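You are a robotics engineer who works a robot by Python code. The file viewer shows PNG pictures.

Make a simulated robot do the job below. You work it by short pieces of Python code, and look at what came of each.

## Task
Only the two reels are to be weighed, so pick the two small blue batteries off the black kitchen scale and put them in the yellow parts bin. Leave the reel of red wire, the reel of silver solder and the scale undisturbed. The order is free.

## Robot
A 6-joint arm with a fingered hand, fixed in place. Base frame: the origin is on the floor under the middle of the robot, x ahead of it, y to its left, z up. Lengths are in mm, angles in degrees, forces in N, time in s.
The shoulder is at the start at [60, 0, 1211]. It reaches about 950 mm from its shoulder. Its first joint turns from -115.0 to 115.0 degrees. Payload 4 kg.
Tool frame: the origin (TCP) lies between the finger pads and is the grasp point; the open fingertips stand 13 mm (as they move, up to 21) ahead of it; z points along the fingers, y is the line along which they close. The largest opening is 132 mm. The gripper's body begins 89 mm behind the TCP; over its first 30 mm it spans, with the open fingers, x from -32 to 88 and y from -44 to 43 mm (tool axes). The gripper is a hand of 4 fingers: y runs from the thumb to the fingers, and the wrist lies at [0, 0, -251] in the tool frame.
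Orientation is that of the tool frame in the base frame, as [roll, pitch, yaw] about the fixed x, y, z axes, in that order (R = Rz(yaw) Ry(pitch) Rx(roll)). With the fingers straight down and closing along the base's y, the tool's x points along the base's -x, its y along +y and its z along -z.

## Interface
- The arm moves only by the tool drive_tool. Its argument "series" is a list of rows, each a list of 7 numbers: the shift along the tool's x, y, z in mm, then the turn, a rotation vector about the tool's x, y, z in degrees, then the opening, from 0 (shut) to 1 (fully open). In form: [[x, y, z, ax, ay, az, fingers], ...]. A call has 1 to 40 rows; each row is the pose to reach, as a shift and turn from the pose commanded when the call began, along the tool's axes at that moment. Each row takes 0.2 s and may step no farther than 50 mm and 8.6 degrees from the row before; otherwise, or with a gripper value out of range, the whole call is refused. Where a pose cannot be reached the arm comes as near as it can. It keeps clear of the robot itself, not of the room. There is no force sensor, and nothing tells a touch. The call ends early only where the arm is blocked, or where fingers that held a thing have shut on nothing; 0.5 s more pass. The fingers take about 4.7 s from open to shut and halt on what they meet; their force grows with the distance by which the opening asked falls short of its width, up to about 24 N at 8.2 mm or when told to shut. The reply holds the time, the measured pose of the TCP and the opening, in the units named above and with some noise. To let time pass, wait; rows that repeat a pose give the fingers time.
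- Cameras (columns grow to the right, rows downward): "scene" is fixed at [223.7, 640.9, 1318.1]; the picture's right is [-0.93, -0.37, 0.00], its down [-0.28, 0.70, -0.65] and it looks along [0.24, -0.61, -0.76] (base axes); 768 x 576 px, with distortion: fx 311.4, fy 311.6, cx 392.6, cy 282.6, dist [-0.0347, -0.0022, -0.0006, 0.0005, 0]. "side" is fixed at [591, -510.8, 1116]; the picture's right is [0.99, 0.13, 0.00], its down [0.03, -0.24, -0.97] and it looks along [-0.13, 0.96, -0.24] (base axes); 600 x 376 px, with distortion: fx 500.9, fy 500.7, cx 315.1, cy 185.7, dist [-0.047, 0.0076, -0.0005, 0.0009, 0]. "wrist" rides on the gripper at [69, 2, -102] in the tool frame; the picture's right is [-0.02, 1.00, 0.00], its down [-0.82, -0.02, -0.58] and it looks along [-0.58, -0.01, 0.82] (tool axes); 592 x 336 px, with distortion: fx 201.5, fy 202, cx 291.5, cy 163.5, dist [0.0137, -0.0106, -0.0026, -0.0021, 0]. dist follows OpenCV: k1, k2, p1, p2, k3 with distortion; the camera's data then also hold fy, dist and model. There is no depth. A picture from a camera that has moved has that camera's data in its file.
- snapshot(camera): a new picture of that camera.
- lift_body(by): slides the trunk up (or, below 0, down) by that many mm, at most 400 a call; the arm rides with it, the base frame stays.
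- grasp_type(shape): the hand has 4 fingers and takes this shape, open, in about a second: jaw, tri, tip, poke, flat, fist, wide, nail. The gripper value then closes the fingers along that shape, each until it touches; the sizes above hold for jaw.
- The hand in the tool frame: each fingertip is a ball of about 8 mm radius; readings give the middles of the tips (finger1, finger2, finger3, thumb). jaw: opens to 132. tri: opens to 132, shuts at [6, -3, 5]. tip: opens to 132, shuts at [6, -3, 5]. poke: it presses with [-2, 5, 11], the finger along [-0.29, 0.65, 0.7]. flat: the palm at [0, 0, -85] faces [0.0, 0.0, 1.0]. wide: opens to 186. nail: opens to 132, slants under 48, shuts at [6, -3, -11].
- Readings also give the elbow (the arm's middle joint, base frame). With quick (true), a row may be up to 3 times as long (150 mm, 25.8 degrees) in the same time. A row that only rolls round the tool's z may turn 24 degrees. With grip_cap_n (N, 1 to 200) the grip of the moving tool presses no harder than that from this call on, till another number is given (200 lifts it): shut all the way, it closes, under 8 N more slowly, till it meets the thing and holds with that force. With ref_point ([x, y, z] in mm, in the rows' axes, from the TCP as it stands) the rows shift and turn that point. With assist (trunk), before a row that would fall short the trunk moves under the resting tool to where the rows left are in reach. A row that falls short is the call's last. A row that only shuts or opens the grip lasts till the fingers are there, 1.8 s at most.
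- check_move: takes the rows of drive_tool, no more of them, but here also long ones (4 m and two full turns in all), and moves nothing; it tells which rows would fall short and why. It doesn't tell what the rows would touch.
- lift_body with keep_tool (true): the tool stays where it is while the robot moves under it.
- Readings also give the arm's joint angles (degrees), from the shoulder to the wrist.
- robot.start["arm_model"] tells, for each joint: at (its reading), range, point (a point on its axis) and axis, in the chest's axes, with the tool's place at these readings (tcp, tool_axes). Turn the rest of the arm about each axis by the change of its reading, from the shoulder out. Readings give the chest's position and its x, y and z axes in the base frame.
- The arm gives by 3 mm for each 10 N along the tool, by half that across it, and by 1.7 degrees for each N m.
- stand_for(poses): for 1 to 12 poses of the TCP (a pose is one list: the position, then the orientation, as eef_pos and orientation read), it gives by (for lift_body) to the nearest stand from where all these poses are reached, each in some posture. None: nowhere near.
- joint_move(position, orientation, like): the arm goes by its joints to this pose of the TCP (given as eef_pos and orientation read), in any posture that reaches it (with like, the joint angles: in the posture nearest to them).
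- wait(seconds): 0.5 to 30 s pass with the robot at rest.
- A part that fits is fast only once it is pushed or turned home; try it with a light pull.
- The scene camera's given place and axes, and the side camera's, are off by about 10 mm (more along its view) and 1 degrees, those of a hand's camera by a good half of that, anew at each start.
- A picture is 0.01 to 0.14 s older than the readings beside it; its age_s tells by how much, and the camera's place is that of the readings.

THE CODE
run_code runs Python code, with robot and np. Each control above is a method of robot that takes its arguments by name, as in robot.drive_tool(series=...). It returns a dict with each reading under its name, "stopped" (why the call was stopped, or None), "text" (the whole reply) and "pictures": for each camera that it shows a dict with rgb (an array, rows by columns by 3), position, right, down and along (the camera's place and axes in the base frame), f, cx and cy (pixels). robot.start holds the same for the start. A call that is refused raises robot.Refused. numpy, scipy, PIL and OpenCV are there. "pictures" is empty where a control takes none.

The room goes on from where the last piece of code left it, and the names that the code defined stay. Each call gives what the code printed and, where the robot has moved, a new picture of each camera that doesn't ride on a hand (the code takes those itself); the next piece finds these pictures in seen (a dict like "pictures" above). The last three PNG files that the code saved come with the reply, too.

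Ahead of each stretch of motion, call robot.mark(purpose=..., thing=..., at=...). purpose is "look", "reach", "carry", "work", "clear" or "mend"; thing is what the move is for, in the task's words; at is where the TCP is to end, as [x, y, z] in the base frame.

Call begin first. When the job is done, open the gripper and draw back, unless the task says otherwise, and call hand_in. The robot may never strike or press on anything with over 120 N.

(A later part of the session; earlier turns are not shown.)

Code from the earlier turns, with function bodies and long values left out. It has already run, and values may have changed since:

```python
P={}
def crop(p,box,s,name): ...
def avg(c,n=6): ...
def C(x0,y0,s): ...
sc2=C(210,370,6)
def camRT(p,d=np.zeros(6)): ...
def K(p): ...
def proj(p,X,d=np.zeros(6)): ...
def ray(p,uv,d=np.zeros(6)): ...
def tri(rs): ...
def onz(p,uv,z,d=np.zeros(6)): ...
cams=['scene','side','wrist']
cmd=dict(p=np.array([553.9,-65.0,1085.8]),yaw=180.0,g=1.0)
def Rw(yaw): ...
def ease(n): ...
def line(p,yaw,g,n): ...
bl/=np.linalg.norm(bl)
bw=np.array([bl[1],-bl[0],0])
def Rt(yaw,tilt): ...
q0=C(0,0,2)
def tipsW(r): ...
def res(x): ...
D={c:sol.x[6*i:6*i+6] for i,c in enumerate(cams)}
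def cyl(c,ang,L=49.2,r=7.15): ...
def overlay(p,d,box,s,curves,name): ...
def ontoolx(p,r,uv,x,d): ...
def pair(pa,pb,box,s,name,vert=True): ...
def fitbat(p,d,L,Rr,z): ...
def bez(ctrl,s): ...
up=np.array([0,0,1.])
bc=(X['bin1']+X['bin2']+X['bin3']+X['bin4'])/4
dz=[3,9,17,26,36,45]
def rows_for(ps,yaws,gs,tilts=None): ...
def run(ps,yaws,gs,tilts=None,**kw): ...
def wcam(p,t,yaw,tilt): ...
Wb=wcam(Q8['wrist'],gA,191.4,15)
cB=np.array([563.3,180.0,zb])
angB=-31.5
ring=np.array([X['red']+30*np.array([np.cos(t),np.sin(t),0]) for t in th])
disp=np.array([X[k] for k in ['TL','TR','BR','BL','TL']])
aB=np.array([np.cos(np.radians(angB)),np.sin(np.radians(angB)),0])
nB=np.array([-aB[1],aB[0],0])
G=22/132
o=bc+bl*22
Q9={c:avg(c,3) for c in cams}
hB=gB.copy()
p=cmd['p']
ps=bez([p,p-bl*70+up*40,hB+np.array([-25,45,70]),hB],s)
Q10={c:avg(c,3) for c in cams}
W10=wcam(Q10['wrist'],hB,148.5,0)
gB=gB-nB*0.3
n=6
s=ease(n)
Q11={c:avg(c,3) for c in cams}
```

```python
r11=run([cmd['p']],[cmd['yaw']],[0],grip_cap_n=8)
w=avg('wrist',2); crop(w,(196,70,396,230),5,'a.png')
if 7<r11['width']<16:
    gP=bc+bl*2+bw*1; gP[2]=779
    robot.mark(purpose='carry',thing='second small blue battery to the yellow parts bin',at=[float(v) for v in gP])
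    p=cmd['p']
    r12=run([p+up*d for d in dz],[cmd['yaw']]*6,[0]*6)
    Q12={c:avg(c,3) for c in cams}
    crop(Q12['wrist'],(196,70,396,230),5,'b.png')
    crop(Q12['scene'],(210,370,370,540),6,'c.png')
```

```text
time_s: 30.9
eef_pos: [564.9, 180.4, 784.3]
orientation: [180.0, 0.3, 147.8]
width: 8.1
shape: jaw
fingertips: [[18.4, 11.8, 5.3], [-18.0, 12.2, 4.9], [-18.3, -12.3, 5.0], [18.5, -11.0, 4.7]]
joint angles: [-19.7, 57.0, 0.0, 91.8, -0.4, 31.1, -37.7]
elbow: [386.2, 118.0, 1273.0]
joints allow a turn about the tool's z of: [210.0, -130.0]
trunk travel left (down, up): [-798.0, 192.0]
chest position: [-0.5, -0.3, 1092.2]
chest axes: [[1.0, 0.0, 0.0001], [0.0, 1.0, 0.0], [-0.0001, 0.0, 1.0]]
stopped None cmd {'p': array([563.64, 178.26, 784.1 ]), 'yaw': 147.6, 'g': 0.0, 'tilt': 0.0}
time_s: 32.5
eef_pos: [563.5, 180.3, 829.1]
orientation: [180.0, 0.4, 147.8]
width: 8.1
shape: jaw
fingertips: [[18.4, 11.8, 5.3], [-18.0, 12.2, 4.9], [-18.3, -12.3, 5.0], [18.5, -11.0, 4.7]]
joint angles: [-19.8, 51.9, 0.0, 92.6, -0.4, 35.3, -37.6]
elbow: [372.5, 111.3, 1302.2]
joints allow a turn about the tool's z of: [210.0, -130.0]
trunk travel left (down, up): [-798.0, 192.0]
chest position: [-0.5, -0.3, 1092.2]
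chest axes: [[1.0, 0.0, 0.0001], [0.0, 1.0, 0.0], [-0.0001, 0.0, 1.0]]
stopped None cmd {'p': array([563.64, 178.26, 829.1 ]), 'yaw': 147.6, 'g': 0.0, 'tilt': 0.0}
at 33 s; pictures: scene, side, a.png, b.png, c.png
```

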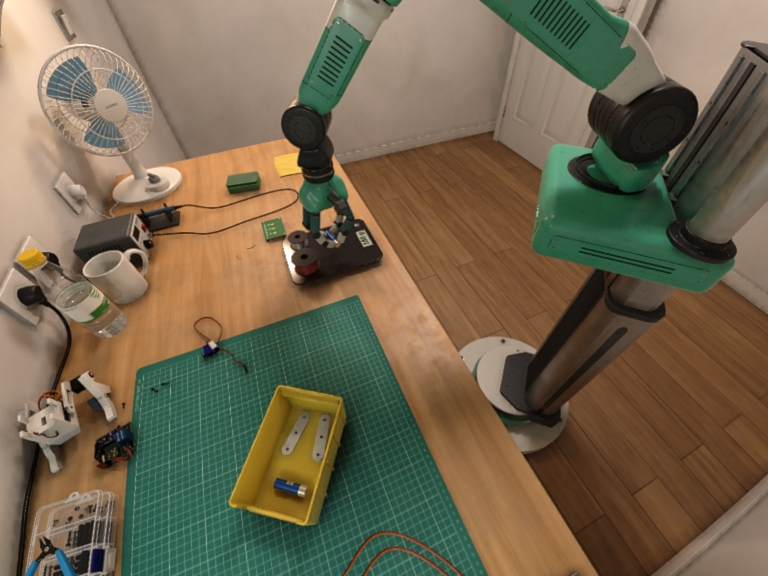

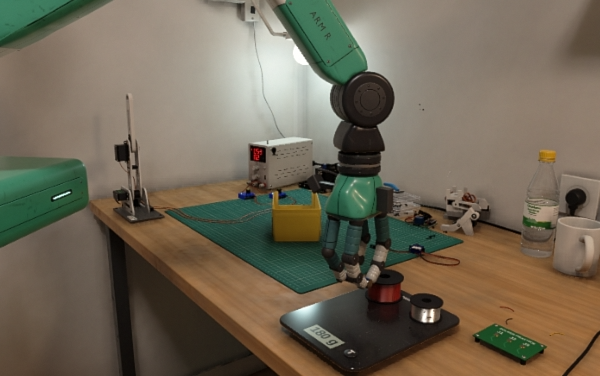

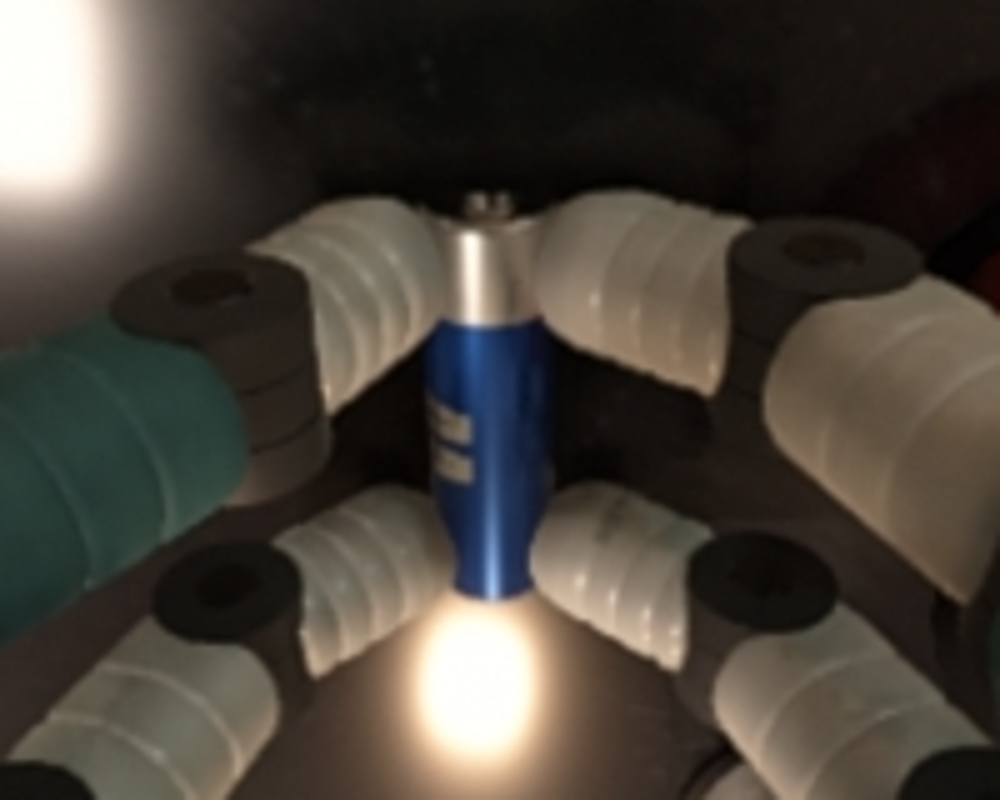

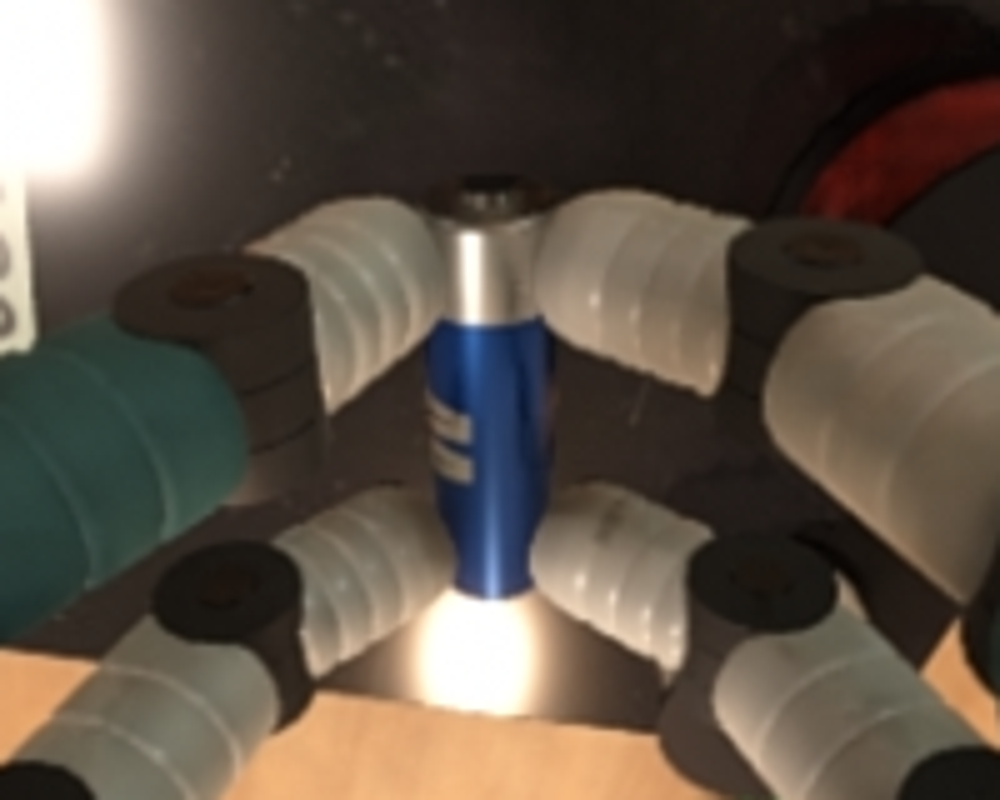

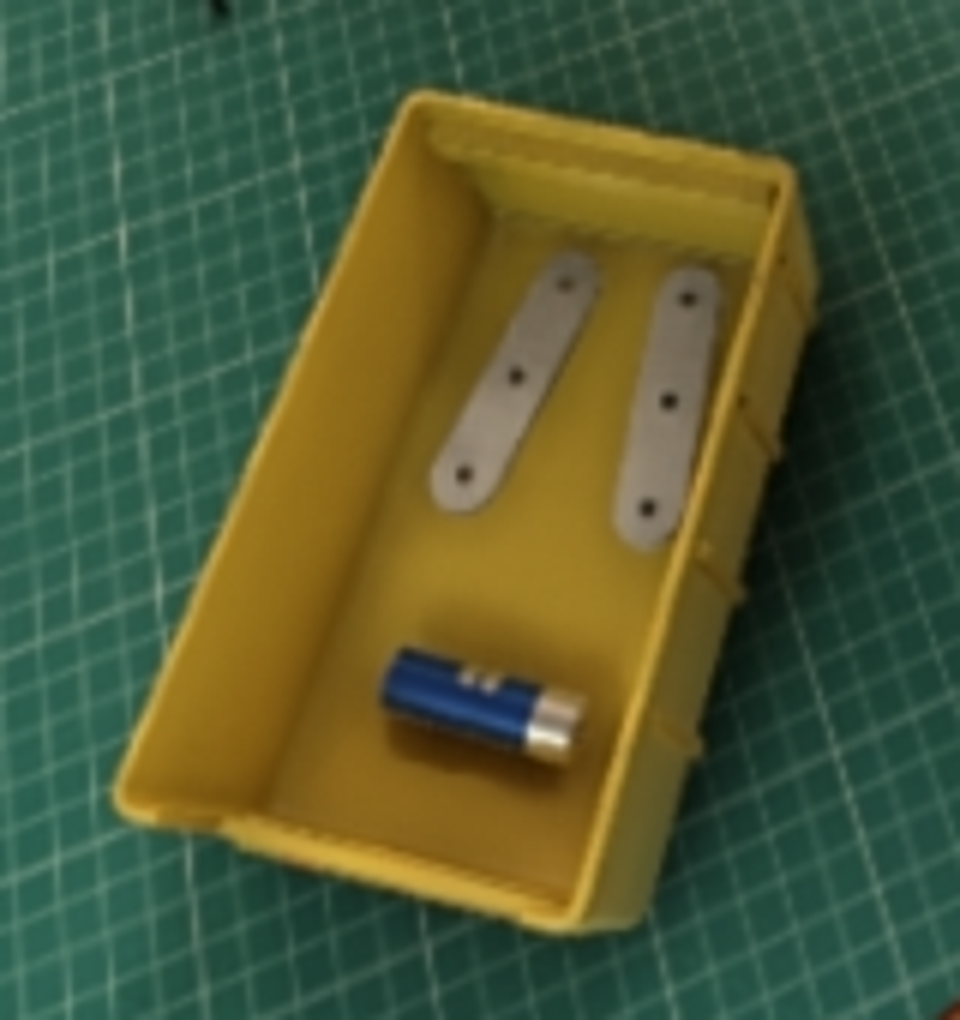

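```python
W9=wcam(Q9['wrist'],o,191.4,15)
inh=[onz(Wb,q0(*uv),770,D['wrist']) for uv in [(588,219),(587,374)]]
print('in hand',[((q-bc)@bl,(q-bc)@bw) for q in inh],np.linalg.norm(inh[0]-inh[1]))
for z in [762,765,768,771]:
    e=[onz(W9,q0(*uv),z,D['wrist']) for uv in [(578,148),(577,256)]]
    print(z,np.array([((q-bc)@bl,(q-bc)@bw) for q in e]).ravel(),np.linalg.norm(e[0]-e[1]),(onz(Q12['scene'],sc2(482,706),z,D['scene'])-bc)@bl)
from scipy.interpolate import CubicSpline
def flow(segs,n,vfun):
    pts=np.vstack([np.array(bez(c,np.linspace(0,1,200)))[1:] for c in segs]); pts=np.vstack([segs[0][0],pts])
    L=np.r_[0,np.cumsum(np.linalg.norm(np.diff(pts,axis=0),axis=1))]
    d=vfun(np.arange(1,n+1)/n)*L[-1]
    return np.array([np.interp(d,L,pts[:,i]) for i in range(3)]).T,d,L[199]
gP=bc+bl*7+bw*1; gP[2]=779
p=cmd['p']; top=gP-bl*7; top[2]=842
segs=[[p,p+np.array([-10,50,55]),top-bl*110+np.array([20,0,45]),top-bl*5+up*48,top],[top,gP]]
from scipy.special import betainc
ps,d,L1=flow(segs,31,lambda t:betainc(2,3,t))
u=np.clip(d/(L1-25),0,1); u=u*u*(3-2*u)
yaws=147.6+(191.4-147.6)*u; tl=11*u
print(np.c_[ps,(ps-bc)@bl,(ps-bc)@bw,yaws,np.diff(np.r_[0,d])])
print(robot.check_move(series=rows_for(ps,yaws,[0]*len(ps),tl))['text'])
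```

```text
in hand [(np.float64(38.35909280944023), np.float64(-23.390510981296806)), (np.float64(36.998008917773646), np.float64(28.55079338275973))] 51.959134407721926
762 [ 43.78 -22.8   41.47  27.35] 50.21010170383428 42.735730501715686
765 [ 43.03 -23.44  40.76  25.89] 49.37997527798945 42.92637226479591
768 [ 42.29 -24.08  40.06  24.42] 48.54984885214467 43.11701402787615
771 [ 41.54 -24.72  39.35  22.95] 47.71972242629985 43.30765579095639
[[ 563.18  180.42  831.3  -426.01   73.89  147.61    3.11]
 [ 561.45  187.11  836.74 -419.11   73.52  147.7     8.8 ]
 [ 557.99  198.51  843.49 -407.25   72.39  148.04   13.71]
 [ 552.73  214.18  850.29 -390.84   70.34  148.84   17.88]
 [ 545.86  233.41  856.57 -370.64   67.43  150.26   21.36]
 [ 537.67  255.46  862.13 -347.4    63.77  152.41   24.18]
 [ 528.43  279.69  866.94 -321.81   59.51  155.3    26.38]
 [ 518.39  305.52  871.01 -294.51   54.79  158.86   28.01]
 [ 507.79  332.42  874.35 -266.05   49.74  162.95   29.1 ]
 [ 496.85  359.9   876.99 -236.94   44.46  167.38   29.7 ]
 [ 485.76  387.54  878.95 -207.65   39.08  171.91   29.85]
 [ 474.72  414.95  880.23 -178.59   33.69  176.3    29.58]
 [ 463.87  441.78  880.81 -150.15   28.38  180.35   28.94]
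 [ 453.38  467.7   880.64 -122.66   23.23  183.89   27.97]
 [ 443.36  492.43  879.64  -96.43   18.31  186.78   26.71]
 [ 433.94  515.71  877.64  -71.75   13.7   188.96   25.19]
 [ 425.27  537.26  874.34  -48.91    9.47  190.42   23.47]
 [ 417.5   556.69  869.11  -28.33    5.71  191.2    21.58]
 [ 411.11  572.98  860.55  -11.09    2.68  191.4    19.56]
 [ 407.54  582.59  846.82   -0.96    1.08  191.4    17.45]
 [ 407.04  584.64  831.69    1.15    1.    191.4    15.3 ]
 [ 406.75  586.06  818.64    2.6     1.    191.4    13.13]
 [ 406.51  587.25  807.7     3.81    1.    191.4    11.  ]
 [ 406.32  588.22  798.8     4.8     1.    191.4     8.95]
 [ 406.16  588.98  791.83    5.57    1.    191.4     7.01]
 [ 406.05  589.55  786.64    6.15    1.    191.4     5.23]
 [ 405.97  589.94  783.02    6.55    1.    191.4     3.64]
 [ 405.92  590.19  780.74    6.81    1.    191.4     2.29]
 [ 405.89  590.32  779.53    6.94    1.    191.4     1.22]
 [ 405.88  590.37  779.07    6.99    1.    191.4     0.46]
 [ 405.88  590.38  779.      7.      1.    191.4     0.07]]
every row is in reach
fingertips at the last pose, as now bent (base frame): [[385.0, 600.0, 776.0], [421.0, 606.0, 776.0], [426.0, 583.0, 772.0], [390.0, 577.0, 772.0]]
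at 33 s; pictures: scene, side
```

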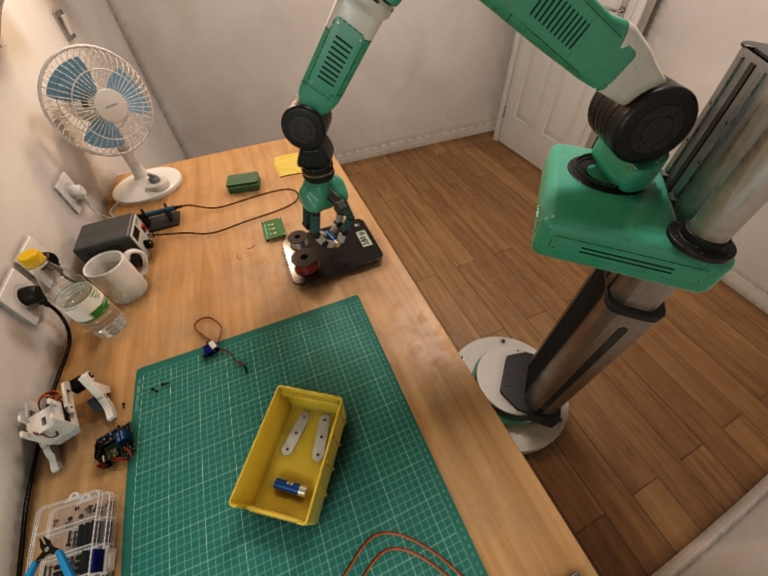

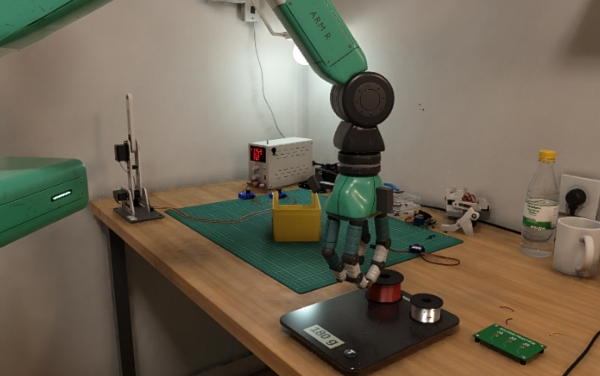

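```python
gP=bc+bl*9+bw*1; gP[2]=778
robot.mark(purpose='carry',thing='second small blue battery to the yellow parts bin',at=[float(v) for v in gP])
p=cmd['p']; top=gP-bl*7; top[2]=842
segs=[[p,p+np.array([-10,50,55]),top-bl*110+np.array([20,0,45]),top-bl*5+up*48,top],[top,gP]]
ps,d,L1=flow(segs,28,lambda t:betainc(2,2.6,t))
u=np.clip(d/(L1-25),0,1); u=u*u*(3-2*u)
r13=run(ps,147.6+(191.4-147.6)*u,[0]*len(ps),11*u)
Q13={c:avg(c,3) for c in ['wrist']}
crop(Q13['wrist'],(0,0,592,336),2,'a.png')
```

```text
time_s: 38.2
eef_pos: [404.4, 593.2, 777.7]
orientation: [169.1, 0.0, -168.5]
width: 8.1
shape: jaw
fingertips: [[18.4, 11.8, 5.3], [-18.0, 12.2, 4.9], [-18.3, -12.3, 5.0], [18.5, -11.0, 4.7]]
joint angles: [-57.0, 73.4, 0.0, 51.9, 10.4, 47.4, -51.0]
elbow: [266.9, 322.0, 1169.9]
joints allow a turn about the tool's z of: [220.0, -120.0]
trunk travel left (down, up): [-798.0, 192.0]
chest position: [-0.4, -0.3, 1092.2]
chest axes: [[1.0, 0.0, 0.0], [0.0, 1.0, 0.0], [0.0, 0.0, 1.0]]
stopped None cmd {'p': array([405.48, 592.34, 778.  ]), 'yaw': 191.4, 'g': 0.0, 'tilt': 11.0}
at 38 s; pictures: scene, side, a.png
```

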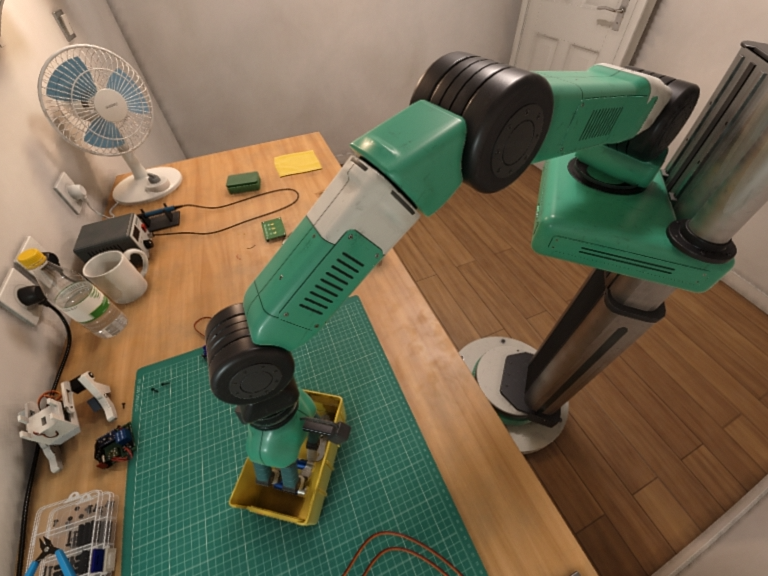

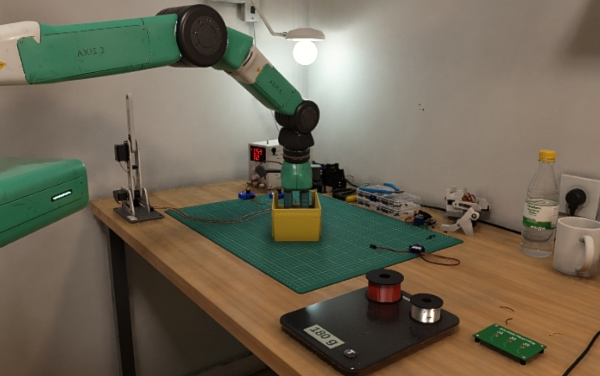

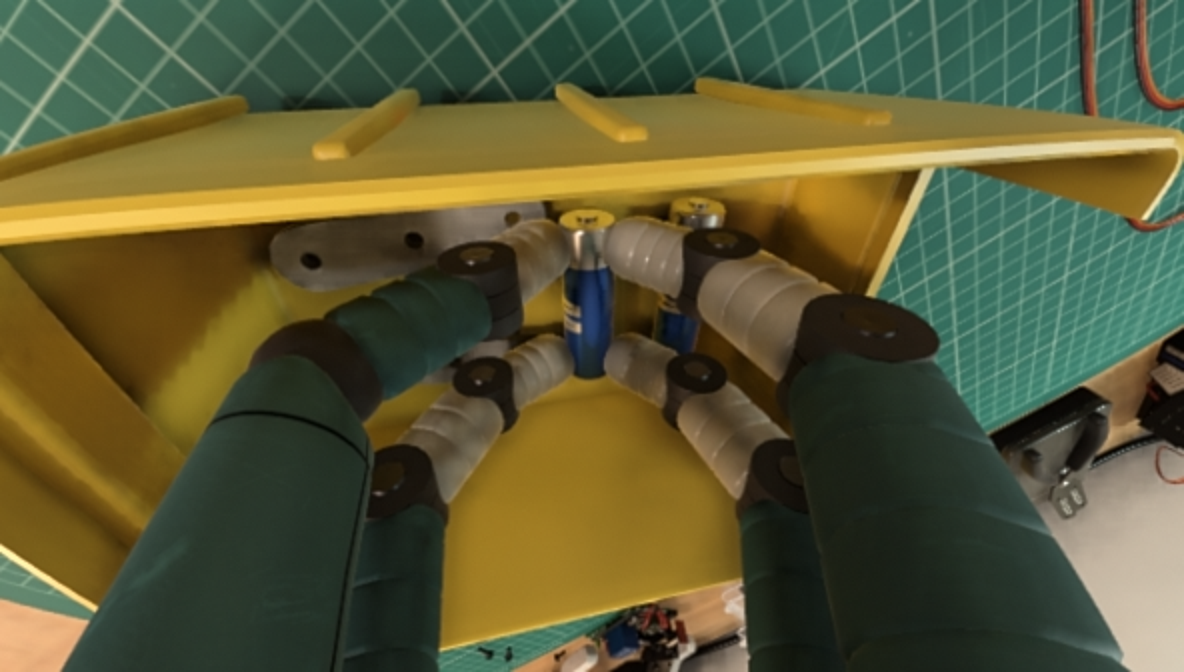

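```python
p=cmd['p']; e=p-bl*30; e[2]=970
robot.mark(purpose='clear',thing='second small blue battery, in the yellow parts bin',at=[float(v) for v in e])
n=14; s=ease(n)
ps=[p,p]+bez([p,p+up*95-bl*2,e],s)
gs=[];g=G
for q in ps:
    if q[2]>865: g=min(1,g+0.042)
    gs.append(g)
r14=run(ps,[191.4]*len(ps),gs)
F={c:avg(c,4) for c in cams}
crop(F['wrist'],(0,0,592,336),2,'a.png')
pair(F['side'],P['side'],(270,255,470,376),5,'b.png')
pair(F['scene'],P['scene'],(210,370,370,540),4,'c.png',False)
```

```text
time_s: 42.5
eef_pos: [413.0, 562.9, 969.6]
orientation: [169.1, 0.0, -168.5]
width: 66.1
shape: jaw
fingertips: [[17.8, 40.6, 6.3], [-18.6, 41.2, 5.1], [-17.7, -41.3, 4.8], [18.2, -41.5, 5.7]]
joint angles: [-54.9, 53.8, 0.0, 57.5, 9.0, 61.4, -50.3]
elbow: [254.1, 276.5, 1290.6]
joints allow a turn about the tool's z of: [220.0, -120.0]
trunk travel left (down, up): [-798.0, 192.0]
chest position: [-0.4, -0.3, 1092.2]
chest axes: [[1.0, 0.0, 0.0], [0.0, 1.0, 0.0], [0.0, 0.0, 1.0]]
stopped None cmd {'p': array([411.43, 562.93, 970.  ]), 'yaw': 191.4, 'g': 0.5026666666666666, 'tilt': 11.0}
at 43 s; pictures: scene, side, a.png, b.png, c.png
```

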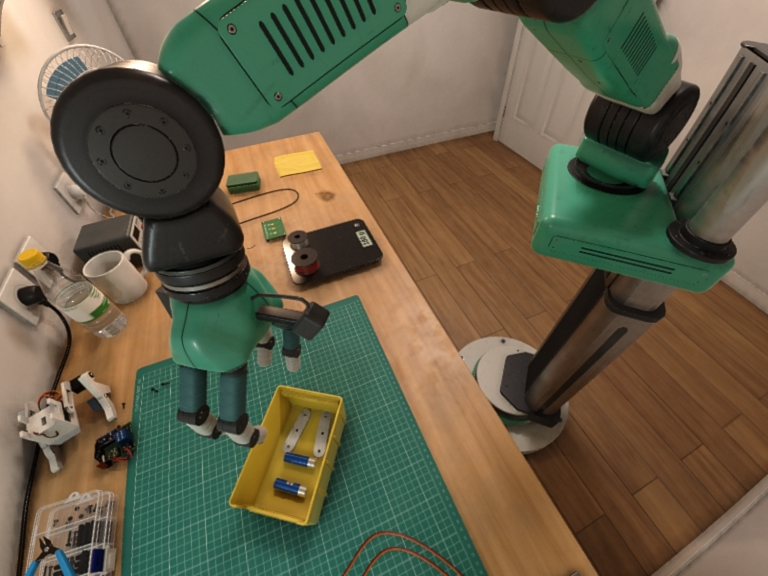

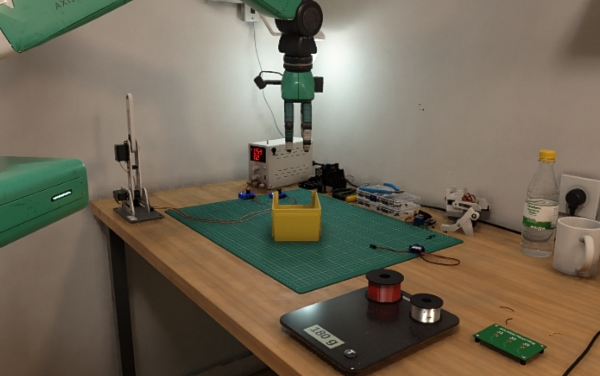

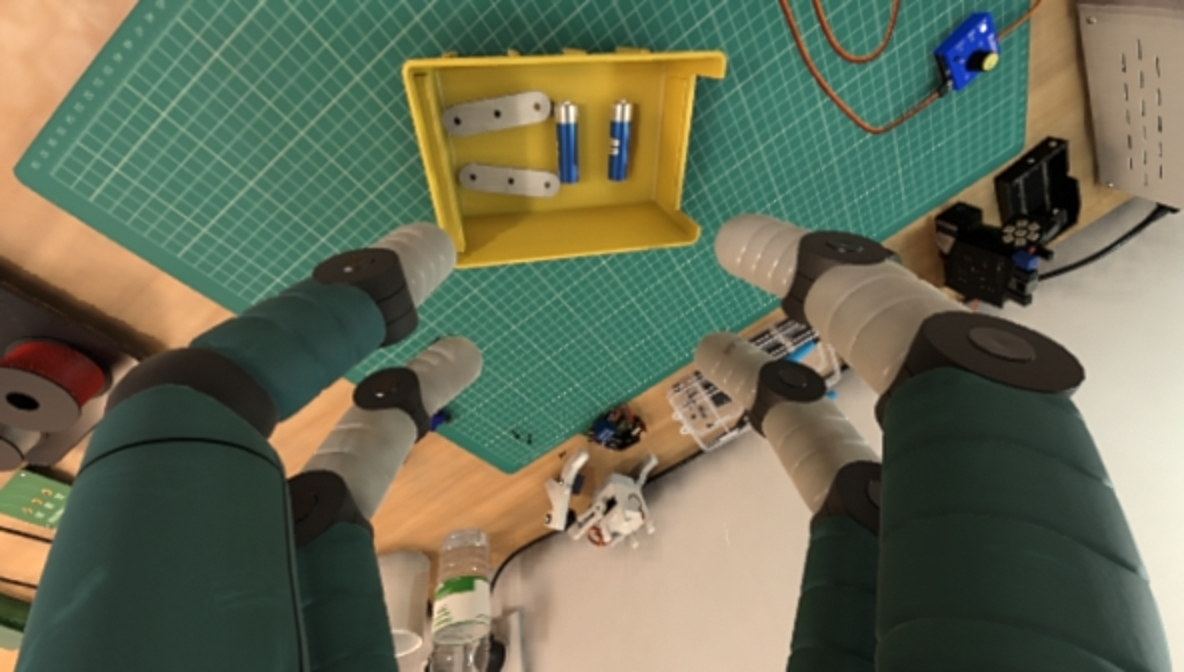

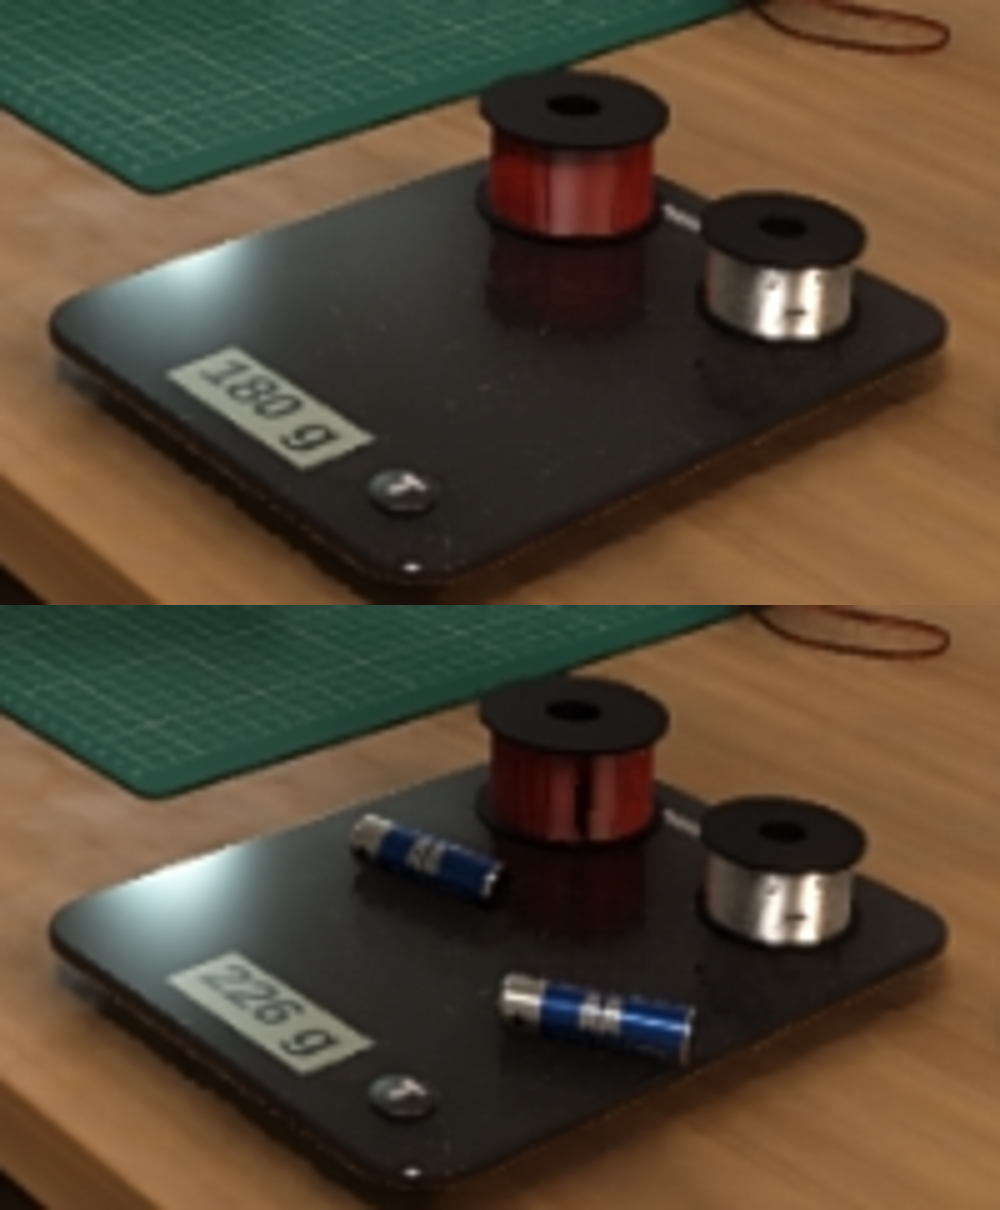

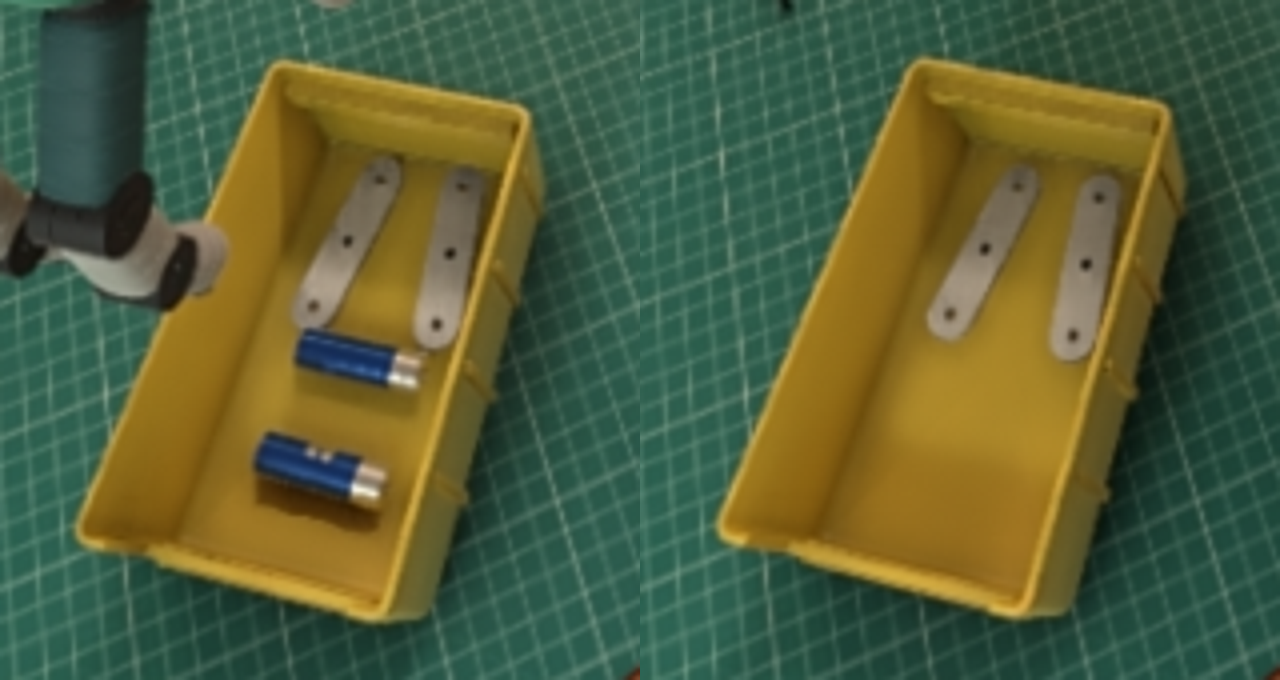

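Request:
hand_in()

```text
Handed in.
```

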